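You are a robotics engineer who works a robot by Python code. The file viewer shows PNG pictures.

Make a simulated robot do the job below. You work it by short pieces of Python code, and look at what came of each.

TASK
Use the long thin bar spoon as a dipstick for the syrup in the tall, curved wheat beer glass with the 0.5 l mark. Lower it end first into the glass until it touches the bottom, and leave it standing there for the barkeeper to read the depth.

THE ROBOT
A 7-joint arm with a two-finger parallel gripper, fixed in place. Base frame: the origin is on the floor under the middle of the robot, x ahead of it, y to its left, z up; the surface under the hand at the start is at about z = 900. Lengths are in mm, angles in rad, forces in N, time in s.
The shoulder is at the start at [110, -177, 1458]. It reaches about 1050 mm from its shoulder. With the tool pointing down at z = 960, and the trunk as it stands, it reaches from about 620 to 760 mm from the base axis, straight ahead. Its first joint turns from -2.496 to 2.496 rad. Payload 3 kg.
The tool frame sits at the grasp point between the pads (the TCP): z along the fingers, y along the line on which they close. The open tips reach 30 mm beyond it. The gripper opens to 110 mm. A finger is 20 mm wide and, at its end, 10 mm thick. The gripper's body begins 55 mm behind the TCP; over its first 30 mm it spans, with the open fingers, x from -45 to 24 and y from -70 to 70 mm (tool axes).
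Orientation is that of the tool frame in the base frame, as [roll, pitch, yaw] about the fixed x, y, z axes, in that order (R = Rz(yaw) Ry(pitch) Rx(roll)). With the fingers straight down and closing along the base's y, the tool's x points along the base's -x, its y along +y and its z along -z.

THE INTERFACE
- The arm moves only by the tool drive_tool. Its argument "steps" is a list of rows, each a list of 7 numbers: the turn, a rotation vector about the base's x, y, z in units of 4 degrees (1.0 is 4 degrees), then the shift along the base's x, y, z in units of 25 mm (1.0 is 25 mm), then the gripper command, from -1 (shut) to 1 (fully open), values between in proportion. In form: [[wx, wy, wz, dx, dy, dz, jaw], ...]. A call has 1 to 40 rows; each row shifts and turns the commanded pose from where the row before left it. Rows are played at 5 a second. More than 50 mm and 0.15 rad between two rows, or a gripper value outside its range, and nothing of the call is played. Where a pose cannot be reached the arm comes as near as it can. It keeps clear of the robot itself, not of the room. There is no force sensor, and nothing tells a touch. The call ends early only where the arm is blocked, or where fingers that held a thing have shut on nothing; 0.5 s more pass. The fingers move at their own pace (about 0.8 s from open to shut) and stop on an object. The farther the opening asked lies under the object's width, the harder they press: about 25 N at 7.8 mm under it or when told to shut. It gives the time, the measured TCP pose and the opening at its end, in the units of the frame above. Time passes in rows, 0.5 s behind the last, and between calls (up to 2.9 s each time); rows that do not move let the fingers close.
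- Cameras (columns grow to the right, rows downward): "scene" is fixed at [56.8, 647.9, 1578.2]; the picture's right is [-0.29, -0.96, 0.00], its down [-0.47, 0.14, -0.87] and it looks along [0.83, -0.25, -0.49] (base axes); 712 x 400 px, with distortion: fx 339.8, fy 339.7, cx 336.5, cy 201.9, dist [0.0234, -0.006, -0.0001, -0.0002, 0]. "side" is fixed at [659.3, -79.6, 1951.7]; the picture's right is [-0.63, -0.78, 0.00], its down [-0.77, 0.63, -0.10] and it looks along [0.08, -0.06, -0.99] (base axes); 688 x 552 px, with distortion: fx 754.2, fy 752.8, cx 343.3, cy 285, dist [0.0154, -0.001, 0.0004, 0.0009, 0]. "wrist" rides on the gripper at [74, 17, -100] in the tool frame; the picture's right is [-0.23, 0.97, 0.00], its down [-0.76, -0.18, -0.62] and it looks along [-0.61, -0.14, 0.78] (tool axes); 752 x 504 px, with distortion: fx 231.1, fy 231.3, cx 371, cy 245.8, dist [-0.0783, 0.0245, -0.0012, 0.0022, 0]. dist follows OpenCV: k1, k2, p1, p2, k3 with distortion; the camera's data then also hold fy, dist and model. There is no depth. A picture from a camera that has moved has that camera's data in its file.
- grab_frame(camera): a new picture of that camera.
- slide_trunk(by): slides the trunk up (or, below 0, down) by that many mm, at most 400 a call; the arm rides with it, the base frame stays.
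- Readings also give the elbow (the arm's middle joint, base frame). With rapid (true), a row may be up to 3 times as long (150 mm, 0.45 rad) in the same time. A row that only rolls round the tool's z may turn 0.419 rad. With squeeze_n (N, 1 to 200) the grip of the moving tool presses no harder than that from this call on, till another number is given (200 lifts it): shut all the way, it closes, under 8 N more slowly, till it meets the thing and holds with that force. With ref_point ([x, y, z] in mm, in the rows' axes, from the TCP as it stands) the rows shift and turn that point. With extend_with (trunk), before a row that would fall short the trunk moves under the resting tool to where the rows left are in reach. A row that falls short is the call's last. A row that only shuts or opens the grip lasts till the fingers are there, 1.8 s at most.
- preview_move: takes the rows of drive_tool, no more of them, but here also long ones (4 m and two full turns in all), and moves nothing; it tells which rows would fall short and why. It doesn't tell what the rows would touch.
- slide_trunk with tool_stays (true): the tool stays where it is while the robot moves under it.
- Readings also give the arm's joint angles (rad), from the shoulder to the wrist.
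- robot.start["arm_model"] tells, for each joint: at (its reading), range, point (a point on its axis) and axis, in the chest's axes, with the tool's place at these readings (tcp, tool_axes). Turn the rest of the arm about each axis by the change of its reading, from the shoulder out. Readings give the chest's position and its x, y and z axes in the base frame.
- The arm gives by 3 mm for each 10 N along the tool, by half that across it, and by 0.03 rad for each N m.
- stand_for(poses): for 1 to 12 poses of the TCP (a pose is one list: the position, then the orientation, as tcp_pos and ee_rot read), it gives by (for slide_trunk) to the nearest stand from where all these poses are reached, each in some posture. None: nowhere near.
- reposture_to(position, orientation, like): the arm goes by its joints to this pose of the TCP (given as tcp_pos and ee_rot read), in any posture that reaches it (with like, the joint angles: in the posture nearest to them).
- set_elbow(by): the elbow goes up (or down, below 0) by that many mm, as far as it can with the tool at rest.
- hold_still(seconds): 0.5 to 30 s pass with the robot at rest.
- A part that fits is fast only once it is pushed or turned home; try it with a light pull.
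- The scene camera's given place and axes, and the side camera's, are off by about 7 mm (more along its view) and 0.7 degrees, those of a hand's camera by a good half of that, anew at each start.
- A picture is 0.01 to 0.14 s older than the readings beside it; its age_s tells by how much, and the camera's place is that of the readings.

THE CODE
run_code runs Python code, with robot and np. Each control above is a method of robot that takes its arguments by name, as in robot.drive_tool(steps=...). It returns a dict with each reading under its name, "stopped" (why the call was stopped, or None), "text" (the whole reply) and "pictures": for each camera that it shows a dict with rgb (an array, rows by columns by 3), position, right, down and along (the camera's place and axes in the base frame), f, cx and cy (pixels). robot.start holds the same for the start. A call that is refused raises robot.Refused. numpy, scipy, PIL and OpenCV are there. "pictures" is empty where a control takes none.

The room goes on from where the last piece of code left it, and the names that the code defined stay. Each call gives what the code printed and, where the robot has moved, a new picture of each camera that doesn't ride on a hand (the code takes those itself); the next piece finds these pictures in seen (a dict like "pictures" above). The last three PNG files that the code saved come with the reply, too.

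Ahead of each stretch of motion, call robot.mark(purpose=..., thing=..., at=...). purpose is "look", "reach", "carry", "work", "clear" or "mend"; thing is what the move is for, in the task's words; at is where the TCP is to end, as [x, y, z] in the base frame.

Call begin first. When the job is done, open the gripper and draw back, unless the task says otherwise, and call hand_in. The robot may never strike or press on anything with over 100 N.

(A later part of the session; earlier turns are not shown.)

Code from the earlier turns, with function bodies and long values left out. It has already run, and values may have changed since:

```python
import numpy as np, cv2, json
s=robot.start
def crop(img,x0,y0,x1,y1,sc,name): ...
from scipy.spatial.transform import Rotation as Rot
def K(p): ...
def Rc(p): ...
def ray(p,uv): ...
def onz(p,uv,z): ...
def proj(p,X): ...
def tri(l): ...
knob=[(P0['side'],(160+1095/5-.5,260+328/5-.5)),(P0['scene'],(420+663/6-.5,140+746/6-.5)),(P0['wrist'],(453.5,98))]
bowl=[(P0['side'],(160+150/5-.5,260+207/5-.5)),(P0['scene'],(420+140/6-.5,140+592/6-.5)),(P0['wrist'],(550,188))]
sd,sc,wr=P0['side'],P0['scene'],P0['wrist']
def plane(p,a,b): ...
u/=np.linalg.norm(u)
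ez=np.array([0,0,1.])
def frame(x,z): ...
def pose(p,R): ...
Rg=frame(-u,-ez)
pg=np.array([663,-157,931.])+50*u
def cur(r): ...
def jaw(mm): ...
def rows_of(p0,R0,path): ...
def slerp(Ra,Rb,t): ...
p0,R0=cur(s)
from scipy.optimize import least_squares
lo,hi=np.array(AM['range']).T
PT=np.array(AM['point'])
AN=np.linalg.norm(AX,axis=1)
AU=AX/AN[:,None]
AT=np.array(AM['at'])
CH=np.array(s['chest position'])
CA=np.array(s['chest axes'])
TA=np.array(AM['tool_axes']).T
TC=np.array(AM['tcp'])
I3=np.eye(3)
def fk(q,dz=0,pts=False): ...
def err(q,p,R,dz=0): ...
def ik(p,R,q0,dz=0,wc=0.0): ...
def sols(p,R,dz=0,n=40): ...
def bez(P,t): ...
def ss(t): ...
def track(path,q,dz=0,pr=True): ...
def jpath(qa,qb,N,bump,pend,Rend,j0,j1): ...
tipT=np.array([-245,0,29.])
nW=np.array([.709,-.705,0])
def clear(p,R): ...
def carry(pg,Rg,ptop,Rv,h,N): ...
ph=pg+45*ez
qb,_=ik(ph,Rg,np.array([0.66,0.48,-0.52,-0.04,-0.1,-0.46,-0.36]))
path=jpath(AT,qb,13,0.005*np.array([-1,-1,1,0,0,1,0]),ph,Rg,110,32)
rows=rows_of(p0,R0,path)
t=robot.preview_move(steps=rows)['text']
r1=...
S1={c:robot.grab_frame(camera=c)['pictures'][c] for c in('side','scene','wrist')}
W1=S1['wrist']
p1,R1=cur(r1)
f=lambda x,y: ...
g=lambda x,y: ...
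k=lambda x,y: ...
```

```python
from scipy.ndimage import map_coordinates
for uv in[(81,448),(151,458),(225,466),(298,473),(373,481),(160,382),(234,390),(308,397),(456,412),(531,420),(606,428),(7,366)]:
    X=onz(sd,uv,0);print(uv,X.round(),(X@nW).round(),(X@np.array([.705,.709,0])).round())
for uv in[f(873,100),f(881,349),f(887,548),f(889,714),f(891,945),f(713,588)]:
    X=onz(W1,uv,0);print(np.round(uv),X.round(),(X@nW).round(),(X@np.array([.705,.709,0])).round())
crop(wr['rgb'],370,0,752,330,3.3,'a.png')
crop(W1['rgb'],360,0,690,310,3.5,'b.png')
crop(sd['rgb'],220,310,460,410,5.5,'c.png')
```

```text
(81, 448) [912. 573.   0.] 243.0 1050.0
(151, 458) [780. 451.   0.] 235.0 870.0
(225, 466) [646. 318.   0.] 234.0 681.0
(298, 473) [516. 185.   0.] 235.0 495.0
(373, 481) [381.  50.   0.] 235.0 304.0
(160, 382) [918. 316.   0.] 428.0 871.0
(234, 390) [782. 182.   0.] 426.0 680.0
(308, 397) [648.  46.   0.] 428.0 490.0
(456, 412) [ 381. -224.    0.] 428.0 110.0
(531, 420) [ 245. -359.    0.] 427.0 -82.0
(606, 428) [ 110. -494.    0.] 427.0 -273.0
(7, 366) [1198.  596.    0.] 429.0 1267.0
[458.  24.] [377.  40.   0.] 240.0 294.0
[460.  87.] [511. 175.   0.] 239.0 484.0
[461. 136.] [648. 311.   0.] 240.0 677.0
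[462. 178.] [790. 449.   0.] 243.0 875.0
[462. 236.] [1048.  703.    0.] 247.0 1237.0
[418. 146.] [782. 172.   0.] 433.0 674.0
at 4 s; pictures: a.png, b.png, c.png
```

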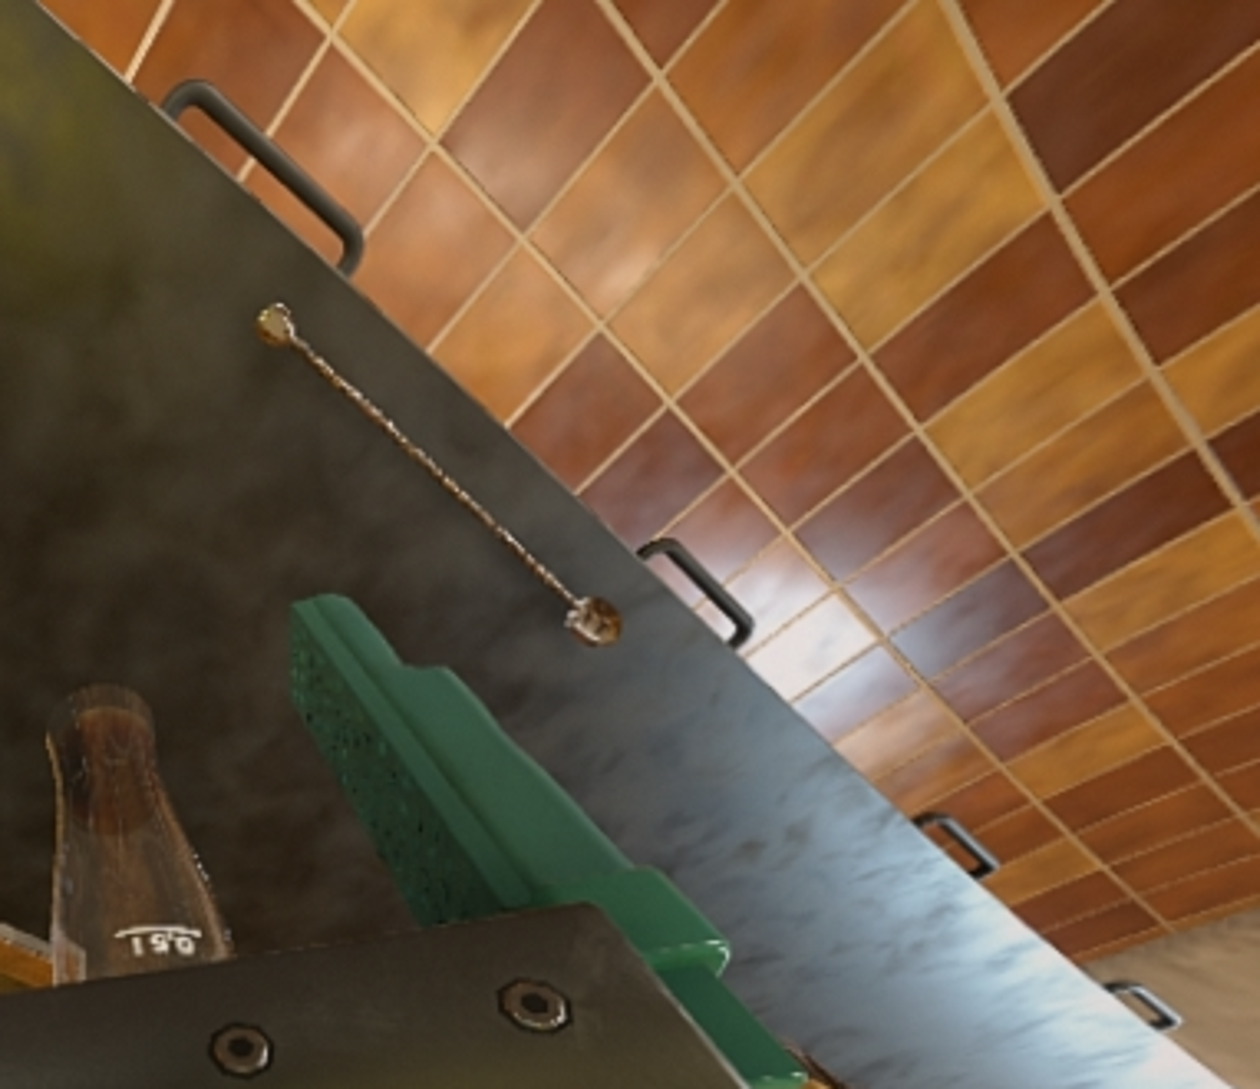

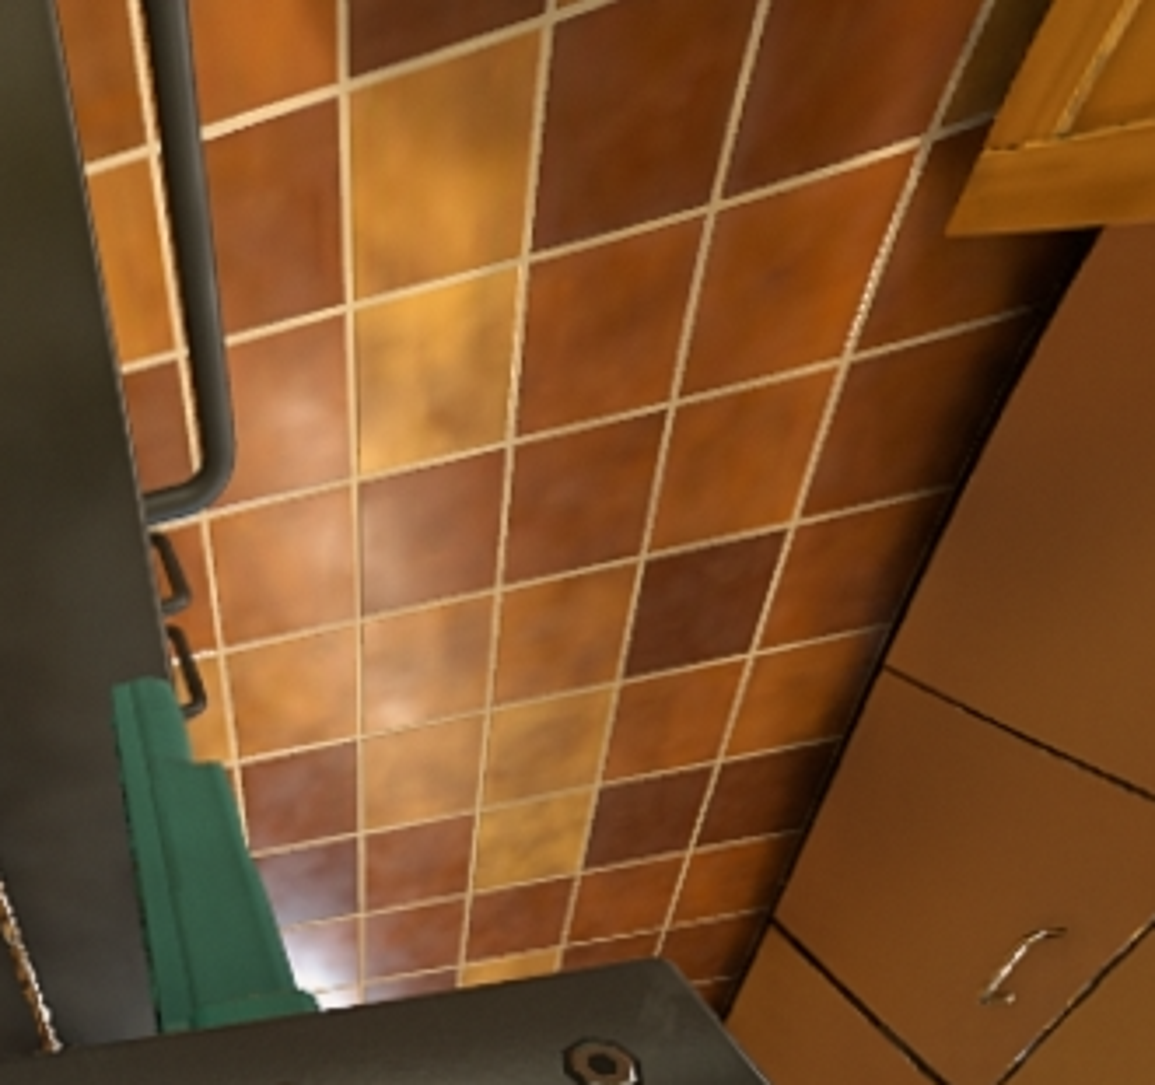

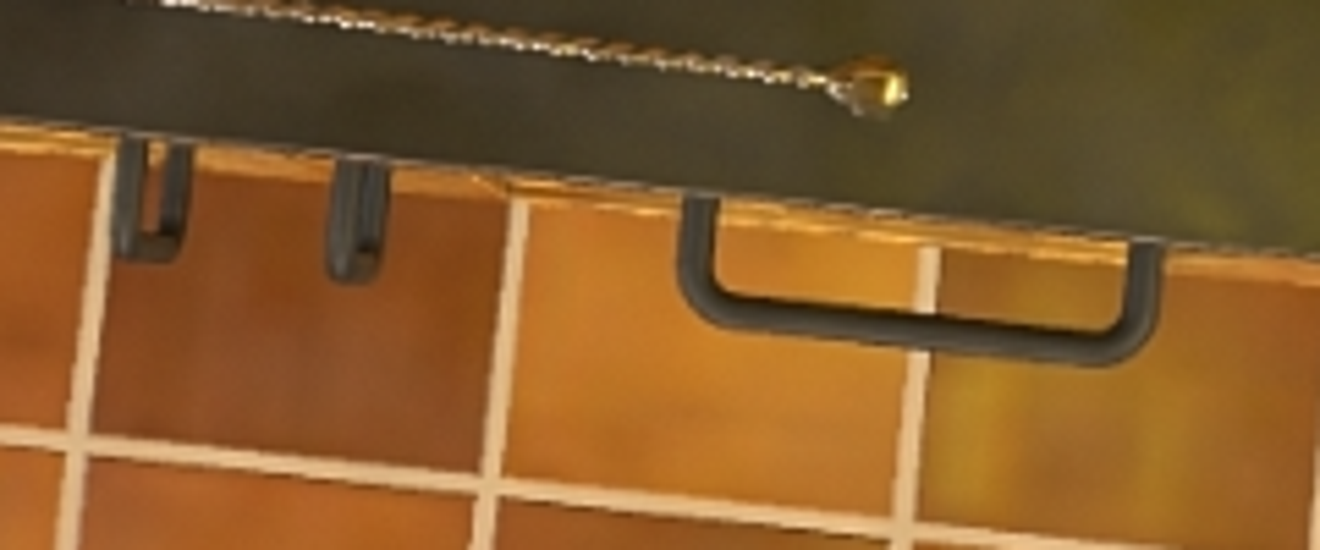

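```python
def cp(x0,y0,scl): return lambda L:[(x0+x/scl-.5,y0+y/scl-.5) for x,y in L]
A0=cp(370,0,3.3);B1=cp(360,0,3.5);CS=cp(220,310,5.5);S18=cp(0,0,1.8);F4=cp(240,0,4);GL=cp(0,210,4)
views={'w0':(wr,R0,p0),'w1':(W1,R1,p1),'sd':(sd,None,None),'sc':(sc,None,None)}
tiles={'w0':A0([(333,35),(434,144),(524,240),(602,327),(670,402),(733,471),(787,533),(837,586),(660,75),(737,183),(804,276),(864,357),(919,429),(968,494),(1014,554),(999,97),(1055,202),(1104,291),(1153,372)]),
 'w1':B1([(152,150),(183,354),(206,517),(222,651),(343,89),(350,307),(356,481),(358,620),(359,738),(361,833),(549,20),(525,261),(511,444),(498,590),(488,711),(713,207),(672,404),(642,558),(617,683),(926,140),(845,360),(794,525),(752,654),(719,762)]),
 'sd':CS([(77,443),(488,486),(905,531)])+S18([(288,688),(422,702),(555,716),(821,742),(956,757),(1091,772),(272,826),(405,840),(539,852),(673,867)])}
edge={'w0':A0([(38,0),(125,79),(428,354),(507,427),(577,491),(835,745)]),'w1':B1([(52,0),(86,175),(123,375),(147,520)]),'sd':CS([(0,119),(500,170),(1000,222),(1320,255)])}
gbase={'w1':GL([(565,108),(605,96),(655,98),(720,122),(780,166),(815,210),(823,245)]),'w0':cp(360,195,8)([(215,160),(270,112),(335,96),(400,112),(445,160)]),'sd':cp(295,65,7)([(213,730),(250,808),(310,848),(375,859),(450,840),(510,790),(540,720)])}
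fing=[('w1',(337.3,206.5),1,-1,16),('w1',(346.5,230.5),-1,-1,16),('w1',(391.5,195.2),1,1,16),('w0',(280.9,219.1),1,-1,55.05),('w0',(293.5,242.5),-1,-1,55.05),('w0',(457.5,182.5),1,1,55.05),('w0',(457.9,211.5),-1,1,55.05)]
ptsobs=[([('sd',knob[0][1]),('sc',knob[1][1]),('w0',(430+163/7-.5,75+163/7-.5))],7.5),([('sd',bowl[0][1]),('sc',bowl[1][1]),('w0',(430+842/7-.5,75+793/7-.5))],6),
 ([('sc',k(960,472)),('w1',f(150,80))],7.5),([('sd',g(232,235)),('sc',k(140,235))],6)]
hand=[[('sd',CS([(708,298)])[0]),('w0',A0([(352,235)])[0]),('w1',B1([(208,487)])[0])],[('sd',CS([(1130,338)])[0]),('w0',A0([(195,92)])[0])]]
line2={'w1':[f(192,200),f(309,533),f(395,790),f(540,1195)],'sd':[g(358,250),g(900,315)]}
def corr(p,d,Rt=None):
    B=I3 if Rt is None else Rt
    q=dict(p);M=Rot.from_rotvec(B@np.radians(d[3:])).as_matrix()@Rc(p)
    q['position']=p['position']+B@d[:3];q['right'],q['down'],q['along']=M.T;return q
tW=np.array([.705,.709,0])
idx={v:[(round((onz(views[v][0],uv,0)@nW-237)/191),round((onz(views[v][0],uv,0)@tW-297)/191)) for uv in L] for v,L in tiles.items()}
def cams(x): return {'w0':corr(corr(wr,x[0:6],R0),x[36:42]),'w1':corr(corr(W1,x[0:6],R1),x[42:48]),'sd':corr(sd,x[6:12]),'sc':corr(sc,x[12:18])}
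def res(x,pr=False):
    C=cams(x);th,a0,b0,sp,hz,eo,gx,gy,gr,fw,fd,lo_,lth,fz,stz,spb,_1,_2=x[18:36]
    n=np.array([np.cos(th),np.sin(th),0]);t=np.array([-n[1],n[0],0]);o={}
    o['prior']=np.r_[x[0:3]/2.5,x[3:6]/.25,x[6:9]/5,x[9:12]/.45,x[12:15]/5,x[15:18]/.45,(fw-9.5)/1,fd/1,fz/2,(stz-6)/1.5,(spb-sp)/1,_1,_2,x[36:39]/.7,x[39:42]/.15,x[42:45]/.7,x[45:48]/.15]
    o['tiles']=np.concatenate([(proj(C[v],[n*(a0+i*sp)+t*(b0+j*spb)+fz*ez for i,j in idx[v]])-np.array(L)).ravel()/.6 for v,L in tiles.items()])
    e=[]
    for v,L in edge.items():
        for uv in L:
            X=onz(C[v],uv,hz-1);e.append((X@n-eo)*C[v]['f']/np.linalg.norm(X-C[v]['position'])/.8)
    o['edge']=np.array(e);e=[]
    for v,L in gbase.items():
        for uv in L:
            X=onz(C[v],uv,hz);e.append((np.hypot(X[0]-gx,X[1]-gy)-gr)/1.5)
    o['gb']=np.array(e);e=[]
    for v,uv,sx,sy,hw in fing:
        p,Rt,pt=views[v];e+=list((proj(corr(p,x[:6],Rt),pt+Rt@np.array([sx*fw,sy*(hw+fd),30]))[0]-uv)/.5)
    o['fing']=np.array(e);e=[]
    for L,dz in ptsobs:
        Xs=np.array([onz(C[v],uv,hz+dz) for v,uv in L]);sg=np.array([{'sc':3,'sd':1,'w0':1.2,'w1':.7}[v] for v,uv in L]);m=(Xs/sg[:,None]**2).sum(0)/(1/sg**2).sum();e+=list(((Xs-m)/sg[:,None])[:,:2].ravel())
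    for L in hand:
        X=tri([(C[v],uv) for v,uv in L])[0]
        for v,uv in L:e+=list((proj(C[v],X)[0]-uv)/1.2)
    o['pts']=np.array(e);e=[]
    for v,L in line2.items():
        for uv in L:
            X=onz(C[v],uv,hz+stz);e.append(((X[0]-700)*np.cos(lth)+(X[1]+150)*np.sin(lth)-lo_)/.8)
    o['line']=np.array(e)
    if pr:
        for k_,v in o.items():print(k_,round(float(np.sqrt(np.mean(v**2))),2),round(float(np.abs(v).max()),2))
    return np.concatenate(list(o.values()))
x0=np.r_[np.zeros(18),-np.pi/4,237,297,191,900,552,874,-263,33,9.5,.5,0,np.radians(-46.5),0,6,191,0,0,np.zeros(12)]
sol=least_squares(res,x0,loss='soft_l1',x_scale='jac');x=sol.x;res(x,True)
sg=np.sqrt(np.diag(np.linalg.inv(sol.jac.T@sol.jac)))
print(x[:18].reshape(3,6),sg[:6],x[36:]);print(x[18:36]);print(sg[18:36])
C=cams(x);hz=x[22]
for n,uv,z in[('end',f(127,3),7.5),('knobc',f(150,80),7.5),('kl',f(93,70),7.5),('kr',f(200,50),7.5),('neck',f(192,200),7.5),('s1',f(309,533),7),('s2',f(395,790),6.5),('s3',f(540,1195),5)]:
    X=onz(C['w1'],uv,hz+z);print(n,X,R1.T@(X-p1))
for n,uv in[('tip',g(98,213)),('neck',g(358,250)),('s',g(900,315))]:print(n,onz(C['sd'],uv,hz+5))
```

```text
prior 0.62 1.7
tiles 0.68 3.56
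edge 0.37 0.68
gb 0.49 0.96
fing 2.2 4.99
pts 0.83 2.81
line 0.3 0.46
[[ 2.875  2.422  1.889  0.172 -0.19  -0.079]
 [ 3.434  5.533 -1.297 -0.342  0.078 -0.112]
 [ 0.98  -0.153  0.407 -0.274  0.072  0.352]] [1.112 0.622 1.746 0.147 0.159 0.174] [ 0.218 -0.219  0.578 -0.046 -0.087  0.028 -0.309  0.142 -0.78   0.075
  0.064 -0.058]
[  -0.786  238.996  297.317  191.084  899.44   550.042  875.56  -262.999
   33.515   10.05     1.699    4.405   -0.809    0.808    5.926  190.704
    0.       0.   ]
[0.003 3.462 3.156 0.616 2.678 1.599 2.331 1.347 0.965 0.26  0.769 1.059
 0.005 2.187 1.453 0.475 1.    1.   ]
end [ 633.432 -218.463  906.94 ] [115.42  -24.776  67.484]
knobc [ 638.943 -213.843  906.94 ] [108.243 -25.234  67.513]
kl [ 641.782 -220.746  906.94 ] [110.952 -32.189  67.498]
kr [ 632.854 -208.935  906.94 ] [109.263 -17.48   67.513]
neck [ 648.218 -204.878  906.94 ] [ 95.344 -25.147  67.564]
s1 [ 681.512 -172.808  906.44 ] [ 49.119 -24.912  68.249]
s2 [ 717.936 -139.133  905.94 ] [ -0.478 -25.676  68.947]
s3 [814.396 -47.334 904.44 ] [-133.631  -25.804   70.98 ]
tip [845.279 -18.401 904.44 ]
neck [815.373 -45.987 904.44 ]
s [ 754.559 -104.631  904.44 ]
at 4 s; pictures: none, as the robot has not moved
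```

```python
xw=x[:6].copy();xs=x[6:12].copy();xc=x[12:18].copy()
G=np.array([875.6,-263.0,0])
pg=np.array([633.4,-218.6,931.7])+48*u
ph2=pg+20*ez
N=7
pa=[(bez([p1,np.r_[ph2[:2],968],ph2],ss(t)),slerp(R1,Rg,ss(t)),jaw(32)) for t in np.arange(1,N+1)/N]
print(pg,robot.preview_move(steps=rows_of(p1,R1,pa+[(pg,Rg,0)]))['text'])
def carry(pg,Rg,ptop,Rv,h,N,t0=0.1,out=0):
    C=[pg,pg+[out,0,150],np.r_[(ptop-90*h)[:2],ptop[2]-70],ptop-60*h+[0,0,5],ptop]
    return [(bez(C,ss(t)),slerp(Rg,Rv,ss((t-t0)/(0.9-t0))),-1) for t in np.arange(1,N+1)/N]
for az in(-55,-45,-35):
  for t0,out in((.1,0),(.05,0),(.05,30)):
    h=np.array([np.cos(np.radians(az)),np.sin(np.radians(az)),0]);Rv=frame(ez,h)
    ptop=G+1150*ez-Rv@tipT
    pc=carry(pg,Rg,ptop,Rv,h,24,t0,out)
    pl=[(ptop-ez*d,Rv,-1) for d in(60,120,180,240)]+[(ptop-ez*225-60*h,Rv,0),(ptop-ez*200-110*h,Rv,0)]
    print(az,t0,out,robot.preview_move(steps=rows_of(p1,R1,pa+[(pg,Rg,0)]+pc+pl))['text'][:200])
```

```text
[ 668.209 -185.55   931.7  ] would fall short: row 2, 3, 4 (row 2: joint 2, 3 at its end (1 is at the shoulder); short by 18.0 mm and 0.0 rad; another posture of the arm reaches the last pose; with extend_with the robot looks for a place from which the rows are in reach)
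-55 0.1 0 would fall short: row 2, 3, 4, 5, 6, 7, 8, 9, 10, 11, 12, 13, 14, 15, 16 (row 2: joint 2, 3 at its end (1 is at the shoulder); short by 18.0 mm and 0.0 rad; another posture of the arm reaches the last
-55 0.05 0 would fall short: row 2, 3, 4, 5, 6, 7, 8, 9, 10, 11, 12, 13, 14, 15, 16 (row 2: joint 2, 3 at its end (1 is at the shoulder); short by 18.0 mm and 0.0 rad; another posture of the arm reaches the last
-55 0.05 30 would fall short: row 2, 3, 4, 5, 6, 7, 8, 9, 10, 11, 12, 13, 14, 15 (row 2: joint 2, 3 at its end (1 is at the shoulder); short by 18.0 mm and 0.0 rad; another posture of the arm reaches the last pos
-45 0.1 0 would fall short: row 2, 3, 4, 5, 6, 7, 8, 9, 10, 11, 12, 13, 14, 15, 16, 17, 18 (row 2: joint 2, 3 at its end (1 is at the shoulder); short by 18.0 mm and 0.0 rad; another posture of the arm reaches 
-45 0.05 0 would fall short: row 2, 3, 4, 5, 6, 7, 8, 9, 10, 11, 12, 13, 14, 15, 16, 17, 18, 19, 20 (row 2: joint 2, 3 at its end (1 is at the shoulder); short by 18.0 mm and 0.0 rad; another posture of the arm 
-45 0.05 30 would fall short: row 2, 3, 4, 5, 6, 7, 8, 9, 10, 11, 12, 13, 14, 15, 16, 17 (row 2: joint 2, 3 at its end (1 is at the shoulder); short by 18.0 mm and 0.0 rad; another posture of the arm reaches the 
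-35 0.1 0 would fall short: row 2, 3, 4, 5, 6, 7, 8, 9, 10, 11, 12, 13, 14, 15, 16, 17, 18, 19, 20, 21, 22, 23 (row 2: joint 2, 3 at its end (1 is at the shoulder); short by 18.0 mm and 0.0 rad; another posture
-35 0.05 0 would fall short: row 2, 3, 4, 5, 6, 7, 8, 9, 10, 11, 12, 13, 14, 15, 16, 17, 18, 19, 20, 21, 22, 23, 24 (row 2: joint 2, 3 at its end (1 is at the shoulder); short by 18.0 mm and 0.0 rad; another pos
-35 0.05 30 would fall short: row 2, 3, 4, 5, 6, 7, 8, 9, 10, 11, 12, 13, 14, 15, 16, 17, 18, 19, 20, 21, 22, 23 (row 2: joint 2, 3 at its end (1 is at the shoulder); short by 18.0 mm and 0.0 rad; another posture
at 4 s; pictures: scene, side
```

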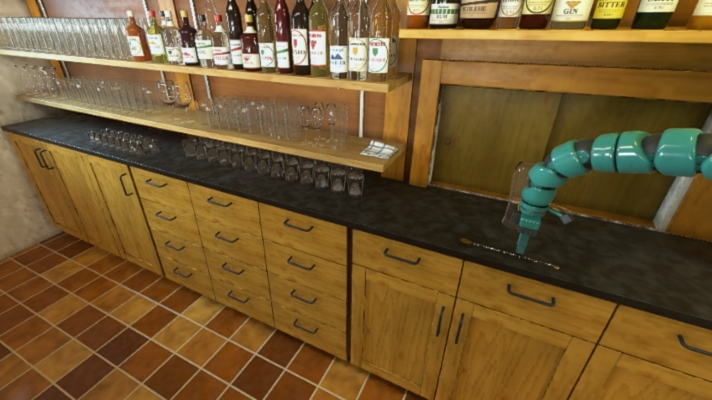

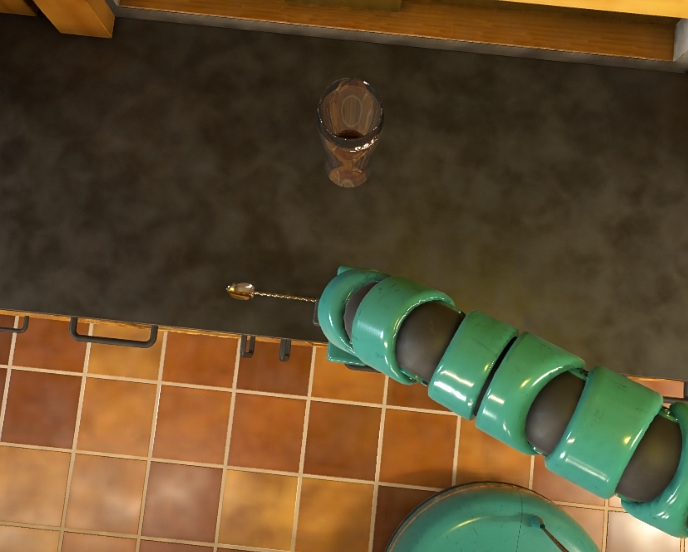

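```python
q1=np.array(r1['joint angles']);print(fk(q1)[0]-p1)
def fam(p,R,q,dz=0):
    out=[]
    for q3 in np.arange(-0.62,-0.2,0.04):
        f_=lambda z:np.r_[err(z,p,R,dz),300*(z[2]-q3)]
        r=least_squares(f_,np.clip(q,lo+1e-3,hi-1e-3),bounds=(lo,hi));q=r.x;out.append((q,np.linalg.norm(r.fun)))
    return out
for q,e in fam(ph2,Rg,q1):print(q,round(e,1),fk(q,pts=True)[2][3].round())
for q in sols(ph2,Rg,n=80):
    if q[5]<0 and q[0]>0:print('  ',q,fk(q,pts=True)[2][3].round())
def jpath(qa,pa_,Ra,qb,pend,Rend,N,bump,j0,j1):
    out=[];pe,Re=fk(qb);ps,Rs=fk(qa)
    for t in np.arange(1,N+1)/N:
        a=ss(t);q=qa+(qb-qa)*a+bump*a*(1-a)**2*6.75
        p,R=fk(q);out.append((p+(pa_-ps)*(1-a)+(pend-pe)*a,slerp(Ra@Rs.T,Rend@Re.T,a)@R,jaw(j0+(j1-j0)*t)))
    return out
F=fam(ph2,Rg,q1)
for i in(0,1,2,3,4):
    pa=jpath(q1,p1,R1,F[i][0],ph2,Rg,7,np.zeros(7),32,32)
    print(i,robot.preview_move(steps=rows_of(p1,R1,pa+[(pg,Rg,0)]))['text'][:150])
    print('    ',[(p.round().tolist(),round(float(np.degrees(Rot.from_matrix(R@Rg.T).magnitude())),1)) for p,R,j in pa])
```

```text
[-60.932   0.358  66.596]
[ 0.905  0.444 -0.62  -0.04  -0.231 -0.446 -0.38 ] 0.0 [ 521. -245. 1292.]
[ 0.841  0.47  -0.58  -0.063 -0.155 -0.419 -0.397] 0.0 [ 531. -237. 1304.]
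[ 0.78   0.487 -0.54  -0.083 -0.103 -0.396 -0.423] 0.0 [ 541. -230. 1314.]
[ 0.72   0.5   -0.5   -0.101 -0.067 -0.376 -0.452] 0.0 [ 549. -223. 1322.]
[ 0.662  0.509 -0.46  -0.116 -0.041 -0.36  -0.483] 0.0 [ 556. -217. 1328.]
[ 0.606  0.515 -0.42  -0.129 -0.023 -0.345 -0.514] 0.0 [ 563. -212. 1333.]
[ 0.552  0.519 -0.38  -0.14  -0.01  -0.333 -0.546] 0.0 [ 569. -207. 1337.]
[ 0.5    0.523 -0.34  -0.15  -0.002 -0.323 -0.578] 0.0 [ 574. -203. 1340.]
[ 0.449  0.525 -0.3   -0.158  0.003 -0.315 -0.61 ] 0.0 [ 578. -199. 1342.]
[ 0.399  0.527 -0.26  -0.164  0.006 -0.308 -0.642] 0.0 [ 582. -196. 1344.]
[ 0.349  0.528 -0.22  -0.169  0.007 -0.303 -0.673] 0.0 [ 585. -193. 1345.]
   [ 0.131  0.529 -0.039 -0.175  0.002 -0.296 -0.814] [ 589. -181. 1347.]
   [ 0.155  0.53  -0.059 -0.175  0.003 -0.295 -0.799] [ 589. -182. 1347.]
   [ 0.217  0.53  -0.11  -0.176  0.005 -0.295 -0.759] [ 589. -186. 1347.]
   [ 0.333  0.529 -0.206 -0.17   0.008 -0.301 -0.684] [ 586. -192. 1345.]
   [ 0.656  0.185 -0.628  0.336 -1.138 -0.681 -1.174] [ 471.  -99. 1155.]
   [ 0.656  0.185 -0.628  0.336 -1.138 -0.681 -1.174] [ 471.  -99. 1155.]
   [ 0.656  0.185 -0.628  0.336 -1.138 -0.681 -1.174] [ 471.  -99. 1155.]
   [ 0.656  0.185 -0.628  0.336 -1.138 -0.681 -1.174] [ 471.  -99. 1155.]
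0 would fall short: row 3, 4, 5, 6 (row 3: joint 2, 3 at its end (1 is at the shoulder); short by 8.0 mm and 0.0 rad; another posture of the arm reaches
     [([698.0, -125.0, 974.0], 0.5), ([694.0, -134.0, 972.0], 1.1), ([689.0, -147.0, 968.0], 1.5), ([683.0, -160.0, 963.0], 1.5), ([676.0, -173.0, 958.0], 1.0), ([671.0, -182.0, 953.0], 0.3), ([668.0, -186.0, 952.0], 0.0)]
1 would fall short: row 3, 4, 5, 6 (row 3: joint 2, 3 at its end (1 is at the shoulder); short by 14.0 mm and 0.0 rad; another posture of the arm reache
     [([699.0, -124.0, 975.0], 0.4), ([696.0, -133.0, 974.0], 0.7), ([691.0, -146.0, 971.0], 0.9), ([685.0, -160.0, 966.0], 0.9), ([678.0, -173.0, 960.0], 0.6), ([671.0, -182.0, 954.0], 0.2), ([668.0, -186.0, 952.0], 0.0)]
2 would fall short: row 3, 4, 5, 6 (row 3: joint 2, 3 at its end (1 is at the shoulder); short by 14.0 mm and 0.0 rad; another posture of the arm reache
     [([699.0, -124.0, 975.0], 0.4), ([697.0, -133.0, 975.0], 0.7), ([694.0, -145.0, 973.0], 0.9), ([687.0, -159.0, 968.0], 0.9), ([679.0, -172.0, 961.0], 0.6), ([672.0, -182.0, 955.0], 0.2), ([668.0, -186.0, 952.0], 0.0)]
3 would fall short: row 3, 4, 5, 6 (row 3: joint 2, 3 at its end (1 is at the shoulder); short by 13.0 mm and 0.017 rad; another posture of the arm reac
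     [([700.0, -124.0, 976.0], 0.5), ([699.0, -132.0, 977.0], 0.9), ([696.0, -144.0, 975.0], 1.2), ([689.0, -158.0, 970.0], 1.1), ([681.0, -172.0, 962.0], 0.8), ([672.0, -182.0, 955.0], 0.2), ([668.0, -186.0, 952.0], 0.0)]
4 would fall short: row 3, 4, 5, 6 (row 3: joint 2, 3 at its end (1 is at the shoulder); short by 13.0 mm and 0.017 rad; another posture of the arm reac
     [([700.0, -124.0, 976.0], 0.5), ([700.0, -132.0, 978.0], 1.1), ([698.0, -144.0, 977.0], 1.5), ([692.0, -158.0, 971.0], 1.5), ([682.0, -171.0, 963.0], 1.0), ([673.0, -182.0, 955.0], 0.3), ([668.0, -186.0, 952.0], 0.0)]
at 4 s; pictures: scene, side
```

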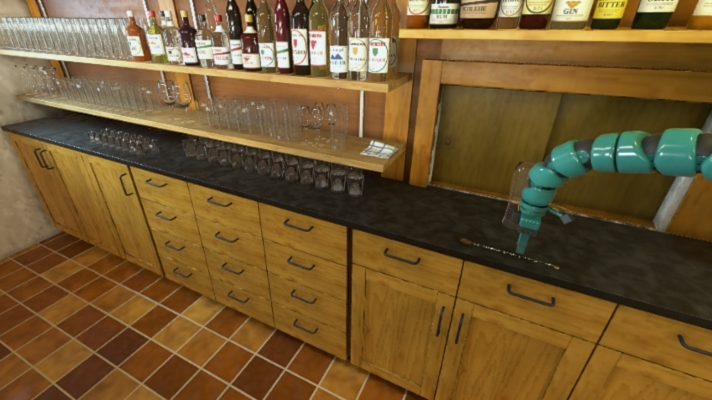

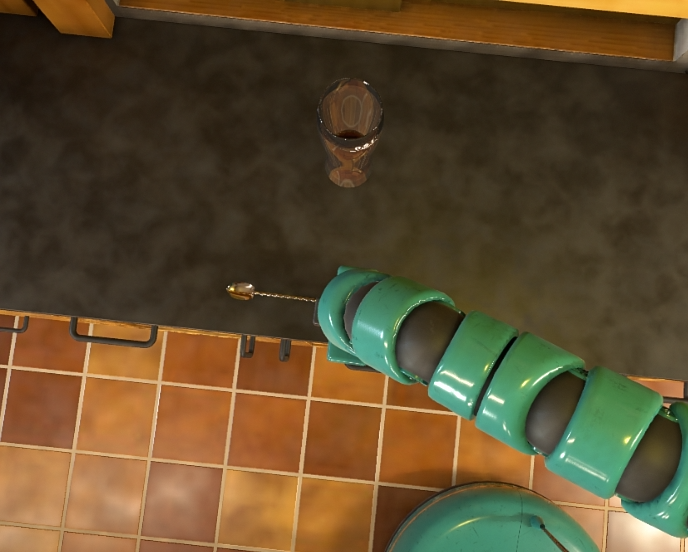

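```python
def rotm(a,t):
    k=np.array([[0,-a[2],a[1]],[a[2],0,-a[0]],[-a[1],a[0],0]]);return I3+np.sin(t)*k+(1-np.cos(t))*k@k
NS=np.round(AN).astype(int)
# axes at zero configuration
A0x=[];R=I3
for i in range(7):
    a=R.T@AU[i];A0x.append(a);R=R@rotm(a,NS[i]*AT[i])
T0=R.T@TA;print(np.array(A0x),T0)
dn=A0x[0]
def chain(q,L,pts=False):
    # L: gap2,sp2,gap3,sp3,gap4,sp4,gap6,sp6,tcp
    p=PT[0].copy();R=I3;H={}
    gs={1:L[0:2],2:L[2:4],3:L[4:6],5:L[6:8]}
    for i in range(7):
        M=rotm(A0x[i],q[i])
        if i in gs:
            H[i]=[]
            for n in range(NS[i]):
                p=p+R@dn*gs[i][min(n,1)];H[i].append(p);R=R@M
        else:R=R@M
    p=p+R@dn*L[8]
    return (p,R@T0,H) if pts else (p,R@T0)
def inch(r,X): return np.array(r['chest axes'])@(np.array(X)-np.array(r['chest position']))
def rs(L):
    p,R,H=chain(AT,L,True);e=list(p-TC)
    for i in H:e+=list(np.cross(np.mean(H[i],0)-PT[i],AU[i]))
    p,R=chain(q1,L);e+=list(p-inch(r1,p1))
    return np.r_[e,0.01*(L[:8]-80)]
so=least_squares(rs,np.r_[np.ones(8)*80,130]);LL=so.x;print(LL,so.fun)
for r_,q in((s,AT),(r1,q1)):
    print(inch(r_,r_['elbow']),np.array(chain(q,LL,True)[2][3]))
```

```text
[[ 0.002 -0.002 -1.   ]
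 [-0.    -1.     0.002]
 [-1.     0.    -0.002]
 [-0.    -1.     0.002]
 [ 0.002 -0.002 -1.   ]
 [ 0.    -1.     0.002]
 [ 0.002 -0.002 -1.   ]] [[-1.    -0.     0.002]
 [-0.     1.    -0.002]
 [-0.002 -0.002 -1.   ]]
[  70.504  115.38     7.399   50.685 -339.509  398.712 -390.337    5.331
  218.951] [  1.209 -31.239 -20.903   4.425 -11.463  18.636 -20.943 -31.576   8.613
  -8.151   5.919  16.677   5.871   1.427  10.072  27.012  12.725  21.288
  -0.095   0.354  -0.726  -0.293  -4.195   3.187  -4.703  -0.747]
[ 467.723 -324.311   42.003] [[-119.211 -401.354 -128.102]
 [ 268.469 -355.978  -46.764]
 [ 645.207 -297.756   70.069]
 [1007.342 -227.254  221.26 ]]
[ 515.542 -189.707  -54.577] [[ -11.818 -474.974 -128.306]
 [ 344.226 -295.648 -135.071]
 [ 703.356 -129.383 -183.567]
 [1061.232   21.813 -273.208]]
at 4 s; pictures: none, as the robot has not moved
```

```python
def rs(L):
    p,R,H=chain(AT,L,True);e=list(p-TC)
    for i in H:e+=list(H[i][-1]-PT[i])
    p,R=chain(q1,L);e+=list(0.1*(p-inch(r1,p1)))
    return np.r_[e,0.001*(L[:8]-65)]
so=least_squares(rs,np.r_[np.ones(8)*65,190]);LL=so.x;print(LL,so.fun)
def fk(q,dz=0,pts=False):
    p,R,H=chain(q,LL,True);c=CH+dz*ez
    if pts:return c+CA.T@p,CA.T@R,np.array([c+CA.T@H[i][-1] if i in H else c for i in range(7)])
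    return c+CA.T@p,CA.T@R
print(fk(q1,pts=True),p1,r1['elbow'])
F=fam(ph2,Rg,q1)
for q,e in F:print(q,round(e,1),fk(q,pts=True)[2][3].round())
print('grasp')
for q in sols(pg,Rg,n=60):print('  ',q,fk(q,pts=True)[2][3].round())
h=np.array([np.cos(np.radians(-45)),np.sin(np.radians(-45)),0]);Rv=frame(ez,h)
for n,(p,R) in dict(top=(G-25*h+1390*ez,Rv),low=(G-25*h+1160*ez,Rv)).items():
    print(n)
    for q in sols(p,R,n=30): print('  ',q,fk(q,pts=True)[2][3].round())
```

```text
[ 85.018  65.172  65.036  65.224  64.973  65.2   124.08   65.209 195.036] [ 0.022 -0.042 -0.024  0.004 -0.017 -0.048  0.     0.018 -0.017 -0.034
  0.017  0.055 -0.001  0.003  0.01  -0.024  0.193  0.247  0.02   0.
  0.     0.    -0.     0.     0.059  0.   ]
(array([ 699.302, -119.795,  977.56 ]), array([[-0.724, -0.69 ,  0.007],
       [-0.689,  0.724,  0.004],
       [-0.008, -0.002, -1.   ]]), array([[   3.2  ,   -2.8  , 1371.6  ],
       [ 180.555, -248.775, 1298.778],
       [ 286.402, -301.398, 1334.915],
       [ 518.656, -189.123, 1316.737],
       [   3.2  ,   -2.8  , 1371.6  ],
       [ 697.831, -120.575, 1172.59 ],
       [   3.2  ,   -2.8  , 1371.6  ]])) [ 699.7 -121.1  974.9] [518.9, -191.7, 1315.5]
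[ 0.836  0.646 -0.628 -0.165  0.41  -0.366 -0.567] 17.6 [ 519. -220. 1313.]
[ 0.803  0.646 -0.608 -0.172  0.408 -0.363 -0.581] 21.8 [ 524. -218. 1314.]
[ 0.742  0.646 -0.57  -0.186  0.402 -0.356 -0.606] 26.1 [ 532. -213. 1316.]
[ 0.679  0.646 -0.529 -0.2    0.393 -0.349 -0.632] 29.9 [ 539. -208. 1318.]
[ 0.615  0.646 -0.487 -0.213  0.38  -0.341 -0.657] 33.1 [ 546. -204. 1320.]
[ 0.553  0.646 -0.444 -0.226  0.362 -0.333 -0.68 ] 35.8 [ 552. -200. 1321.]
[ 0.492  0.646 -0.4   -0.238  0.34  -0.325 -0.7  ] 37.9 [ 558. -196. 1323.]
[ 0.434  0.646 -0.356 -0.249  0.315 -0.318 -0.718] 39.6 [ 563. -193. 1325.]
[ 0.378  0.646 -0.313 -0.259  0.286 -0.311 -0.733] 41.0 [ 567. -191. 1326.]
[ 0.324  0.646 -0.27  -0.267  0.254 -0.305 -0.745] 42.0 [ 571. -189. 1327.]
[ 0.273  0.646 -0.228 -0.274  0.22  -0.299 -0.755] 42.7 [ 573. -187. 1328.]
grasp
   [-0.73   0.211  0.628  0.252  0.969 -0.649 -0.607] [ 453. -219. 1150.]
   [-0.73   0.211  0.628  0.252  0.969 -0.649 -0.606] [ 453. -219. 1150.]
   [-0.73   0.211  0.628  0.252  0.968 -0.649 -0.606] [ 453. -219. 1150.]
   [-0.729  0.211  0.628  0.252  0.968 -0.649 -0.606] [ 453. -219. 1150.]
   [-0.651  0.215  0.59   0.276  0.937 -0.661 -0.579] [ 455. -224. 1145.]
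   [-0.534  0.222  0.523  0.309  0.87  -0.68  -0.55 ] [ 457. -230. 1135.]
   [ 0.565  0.222 -0.523  0.309 -0.87  -0.68  -0.999] [ 459. -134. 1135.]
   [ 0.569  0.221 -0.526  0.308 -0.872 -0.679 -0.999] [ 459. -135. 1135.]
   [ 0.574  0.221 -0.529  0.306 -0.876 -0.679 -0.998] [ 459. -135. 1136.]
   [ 0.594  0.22  -0.541  0.301 -0.889 -0.675 -0.994] [ 458. -135. 1137.]
   [ 0.612  0.219 -0.552  0.296 -0.9   -0.672 -0.989] [ 458. -136. 1139.]
   [ 0.618  0.219 -0.555  0.295 -0.903 -0.671 -0.988] [ 458. -137. 1139.]
   [ 0.687  0.215 -0.592  0.275 -0.939 -0.66  -0.969] [ 456. -140. 1145.]
   [ 0.743  0.212 -0.62   0.258 -0.962 -0.652 -0.95 ] [ 455. -144. 1149.]
   [ 0.745  0.212 -0.621  0.257 -0.963 -0.652 -0.949] [ 455. -145. 1149.]
   [ 0.758  0.211 -0.627  0.253 -0.968 -0.65  -0.944] [ 454. -146. 1150.]
   [ 0.759  0.211 -0.627  0.253 -0.968 -0.65  -0.944] [ 454. -146. 1150.]
   [ 0.76   0.211 -0.628  0.252 -0.968 -0.649 -0.944] [ 454. -146. 1150.]
   [ 0.76   0.211 -0.628  0.252 -0.968 -0.649 -0.944] [ 454. -146. 1150.]
   [ 2.458 -0.214 -0.606 -0.267 -2.191 -0.656 -0.589] [ 454. -222. 1147.]
   [-2.381 -0.212  0.628 -0.252 -0.968  0.65   2.198] [ 454. -146. 1150.]
   [-2.38  -0.211  0.628 -0.252 -0.968  0.649  2.198] [ 454. -146. 1151.]
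   [-0.73   0.211  0.628  0.252 -2.173  0.649  2.535] [ 453. -219. 1151.]
   [-0.714  0.212  0.621  0.257 -2.179  0.652  2.541] [ 453. -220. 1149.]
   [ 0.563  0.222 -0.522  0.31   2.273  0.681  2.142] [ 459. -134. 1135.]
   [ 0.566  0.222 -0.524  0.309  2.271  0.68   2.142] [ 459. -134. 1135.]
   [ 0.569  0.221 -0.525  0.308  2.269  0.68   2.143] [ 459. -135. 1135.]
   [ 0.579  0.221 -0.532  0.305  2.262  0.678  2.145] [ 459. -135. 1136.]
   [ 0.684  0.215 -0.591  0.276  2.203  0.661  2.172] [ 456. -140. 1145.]
   [ 2.411 -0.211 -0.628 -0.252  0.968  0.649  2.535] [ 453. -219. 1151.]
   [ 2.412 -0.212 -0.628 -0.252  0.968  0.65   2.535] [ 453. -219. 1150.]
top
   [-0.973  0.455  0.551  0.165 -0.865 -0.307 -2.293] [ 502.  -56. 1287.]
   [-0.913  0.438  0.521  0.189 -0.817 -0.327 -2.327] [ 507.  -63. 1278.]
   [-0.879  0.43   0.503  0.202 -0.8   -0.337 -2.343] [ 509.  -66. 1273.]
   [-0.827  0.421  0.475  0.219 -0.785 -0.351 -2.364] [ 513.  -71. 1267.]
   [-0.795  0.416  0.455  0.229 -0.783 -0.359 -2.376] [ 515.  -74. 1264.]
   [-0.449  0.397  0.201  0.299 -0.928 -0.403 -2.48 ] [ 533.  -84. 1241.]
   [-0.436  0.396  0.19   0.3   -0.938 -0.404 -2.483] [ 533.  -84. 1241.]
   [-0.372  0.396  0.134  0.306 -0.989 -0.406 -2.496] [ 535.  -84. 1239.]
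   [-0.306  0.395  0.076  0.31  -1.046 -0.406 -2.506] [ 536.  -83. 1238.]
   [ 2.443 -0.407 -0.393 -0.255  2.347 -0.378 -2.409] [ 521.  -79. 1255.]
   [ 2.452 -0.406 -0.387 -0.257  2.344 -0.379 -2.412] [ 521.  -80. 1255.]
   [-1.074  0.501  0.596  0.115  2.105  0.267  0.948] [ 495.  -42. 1309.]
   [-1.047  0.485  0.585  0.13   2.167  0.279  0.913] [ 497.  -46. 1302.]
   [-0.753  0.411  0.429  0.241  2.357  0.368  0.75 ] [ 517.  -76. 1260.]
   [-0.717  0.408  0.406  0.251  2.351  0.375  0.738] [ 520.  -78. 1257.]
   [-0.222  0.396  0.001  0.311  2.019  0.405  0.629] [ 536.  -81. 1237.]
   [ 0.061  0.398 -0.244  0.292  1.757  0.396  0.669] [ 530.  -82. 1244.]
   [ 0.124  0.399 -0.295  0.283  1.702  0.395  0.692] [ 528.  -84. 1246.]
   [ 0.199  0.401 -0.351  0.27   1.644  0.396  0.723] [ 525.  -87. 1250.]
   [ 0.404  0.413 -0.489  0.225  1.521  0.405  0.838] [ 516. -102. 1264.]
   [ 0.51   0.426 -0.55   0.195  1.492  0.415  0.913] [ 511. -113. 1273.]
   [ 0.514  0.426 -0.552  0.194  1.491  0.415  0.915] [ 511. -114. 1273.]
   [ 2.329 -0.419 -0.466 -0.224 -0.784  0.355  0.771] [ 514.  -72. 1266.]
low
   [-2.447 -0.311  0.589 -0.08   1.005 -0.387 -1.612] [ 479. -127. 1152.]
   [-1.117  0.384  0.58   0.016 -1.3   -0.247 -1.419] [ 479.  -49. 1180.]
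   [-1.081  0.341  0.563  0.064 -1.084 -0.268 -1.568] [ 476.  -62. 1160.]
   [-0.873  0.284  0.466  0.173 -0.885 -0.33  -1.784] [ 478.  -93. 1125.]
   [-0.826  0.28   0.44   0.189 -0.889 -0.338 -1.81 ] [ 479.  -97. 1120.]
   [ 0.443  0.646 -0.562 -0.242 -1.435 -0.414 -0.769] [ 524. -100. 1298.]
   [ 0.461  0.643 -0.571 -0.235 -1.431 -0.417 -0.785] [ 523. -103. 1296.]
   [ 0.532  0.286 -0.513  0.147 -2.092 -0.353 -1.73 ] [ 478. -107. 1133.]
   [ 0.699  0.313 -0.592  0.078 -2.136 -0.389 -1.608] [ 480. -128. 1153.]
   [-1.067  0.332  0.556  0.076  2.099  0.275  1.543] [ 476.  -65. 1156.]
   [-0.947  0.293  0.503  0.144  2.242  0.314  1.405] [ 476.  -86. 1134.]
   [-0.459  0.277  0.194  0.264  2.036  0.359  1.183] [ 486. -103. 1094.]
   [-0.122  0.28  -0.076  0.272  1.695  0.342  1.144] [ 486.  -91. 1090.]
   [-0.026  0.28  -0.152  0.265  1.588  0.336  1.158] [ 485.  -89. 1093.]
   [ 0.071  0.28  -0.225  0.254  1.479  0.331  1.183] [ 484.  -88. 1098.]
   [ 0.132  0.279 -0.269  0.246  1.411  0.33   1.204] [ 483.  -88. 1101.]
   [ 0.258  0.279 -0.355  0.222  1.277  0.33   1.259] [ 481.  -90. 1110.]
   [ 0.296  0.279 -0.38   0.214  1.238  0.331  1.278] [ 480.  -91. 1112.]
   [ 0.299  0.279 -0.382  0.213  1.235  0.331  1.28 ] [ 480.  -92. 1113.]
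   [ 0.546  0.287 -0.52   0.142  1.042  0.356  1.42 ] [ 478. -108. 1134.]
   [ 0.73   0.324 -0.606  0.061  1.016  0.399  1.565] [ 481. -133. 1159.]
   [ 2.055 -0.345 -0.565 -0.059 -1.103  0.266  1.586] [ 476.  -60. 1162.]
at 4 s; pictures: none, as the robot has not moved
```

```python
mid=(lo+hi)/2;hr=(hi-lo)/2
def margin(q): return float(np.min(np.minimum(q-lo,hi-q)))
def best(p,R,q,dz):
    f_=lambda z:np.r_[err(z,p,R,dz),1.0*((z-mid)/hr)**5]
    r=least_squares(f_,np.clip(q,lo+1e-3,hi-1e-3),bounds=(lo,hi),max_nfev=150);return r.x,np.linalg.norm(err(r.x,p,R,dz))
def J(q,p,R,dz):
    e=err(q,p,R,dz);return e,np.array([(err(q+1e-5*np.eye(7)[i],p,R,dz)-e)/1e-5 for i in range(7)]).T
def dls(q,p,R,dz,it=25):
    for _ in range(it):
        e,Jm=J(q,p,R,dz)
        if np.linalg.norm(e)<.2:break
        d=-Jm.T@np.linalg.solve(Jm@Jm.T+100*np.eye(6),e);d*=min(1,.1/np.abs(d).max())
        q=np.clip(q+d,lo,hi)
    return q,np.linalg.norm(err(q,p,R,dz))
q=np.clip(AT,lo,hi)
for p,R,j in path:q,e=dls(q,p,R,0)
print('sim',q,e,'real',q1)
for dz in(-300,-200,-100,0,30,50,70,90,120):
    q=np.clip(q1,lo,hi);em=0
    for d in np.linspace(0,dz,8):q,e=dls(q,p1,R1,d);em=max(em,e)
    qq=q
    for t in np.linspace(0,1,8):q,e=dls(q,p1+(ph2-p1)*t,Rg,dz);em=max(em,e)
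    qh=q;q,e=dls(q,pg,Rg,dz)
    print(dz,round(em,1),'\n   slid',qq,'\n   hover',qh,'\n   grasp',q,round(e,1))
```

```text
sim [ 0.814  0.611 -0.628 -0.096  0.264 -0.424 -0.382] 13.139325639795405 real [ 0.798  0.628 -0.642 -0.11   0.319 -0.41  -0.396]
-300 66.4 
   slid [ 0.771  0.646 -0.508  0.097  0.488 -0.681 -0.275] 
   hover [ 1.09   0.646 -0.628  0.127  0.53  -0.681 -0.306] 
   grasp [ 1.122  0.646 -0.628  0.125  0.474 -0.681 -0.319] 49.8
-200 1019.5 
   slid [ 0.908  0.639 -0.628  0.072  0.357 -0.647 -0.292] 
   hover [ 2.454  0.034 -0.628 -0.251 -0.336 -0.681  0.125] 
   grasp [ 2.461 -0.361 -0.628 -0.297 -2.252 -0.681 -0.608] 164.5
-100 1058.7 
   slid [ 0.954  0.646 -0.628 -0.014  0.368 -0.527 -0.334] 
   hover [ 0.659  0.284 -0.628  0.311 -1.    -0.681 -1.001] 
   grasp [ 0.665  0.269 -0.628  0.305 -1.002 -0.681 -0.999] 71.4
0 133.8 
   slid [ 0.769  0.635 -0.628 -0.123  0.344 -0.4   -0.417] 
   hover [ 0.764  0.646 -0.628 -0.243  0.807 -0.313 -0.743] 
   grasp [ 0.717  0.646 -0.628 -0.256  0.738 -0.29  -0.756] 112.3
30 39.4 
   slid [ 0.723  0.609 -0.595 -0.135  0.263 -0.379 -0.417] 
   hover [ 0.788  0.646 -0.628 -0.22   0.558 -0.3   -0.648] 
   grasp [ 0.735  0.646 -0.602 -0.231  0.474 -0.281 -0.644] 5.0
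50 8.6 
   slid [ 0.682  0.593 -0.566 -0.144  0.216 -0.363 -0.42 ] 
   hover [ 0.825  0.63  -0.628 -0.197  0.386 -0.306 -0.568] 
   grasp [ 0.768  0.61  -0.592 -0.208  0.319 -0.288 -0.568] 0.0
70 4.3 
   slid [ 0.639  0.577 -0.533 -0.151  0.165 -0.349 -0.423] 
   hover [ 0.841  0.591 -0.619 -0.18   0.238 -0.31  -0.513] 
   grasp [ 0.784  0.574 -0.574 -0.19   0.177 -0.294 -0.513] 0.0
90 4.3 
   slid [ 0.597  0.56  -0.498 -0.154  0.11  -0.337 -0.423] 
   hover [ 0.783  0.574 -0.574 -0.19   0.178 -0.293 -0.514] 
   grasp [ 0.729  0.555 -0.527 -0.195  0.111 -0.28  -0.511] 0.0
120 4.3 
   slid [ 0.491  0.543 -0.422 -0.169  0.057 -0.311 -0.444] 
   hover [ 0.656  0.556 -0.481 -0.212  0.113 -0.261 -0.535] 
   grasp [ 0.613  0.534 -0.437 -0.206  0.035 -0.256 -0.524] 0.0
at 4 s; pictures: none, as the robot has not moved
```

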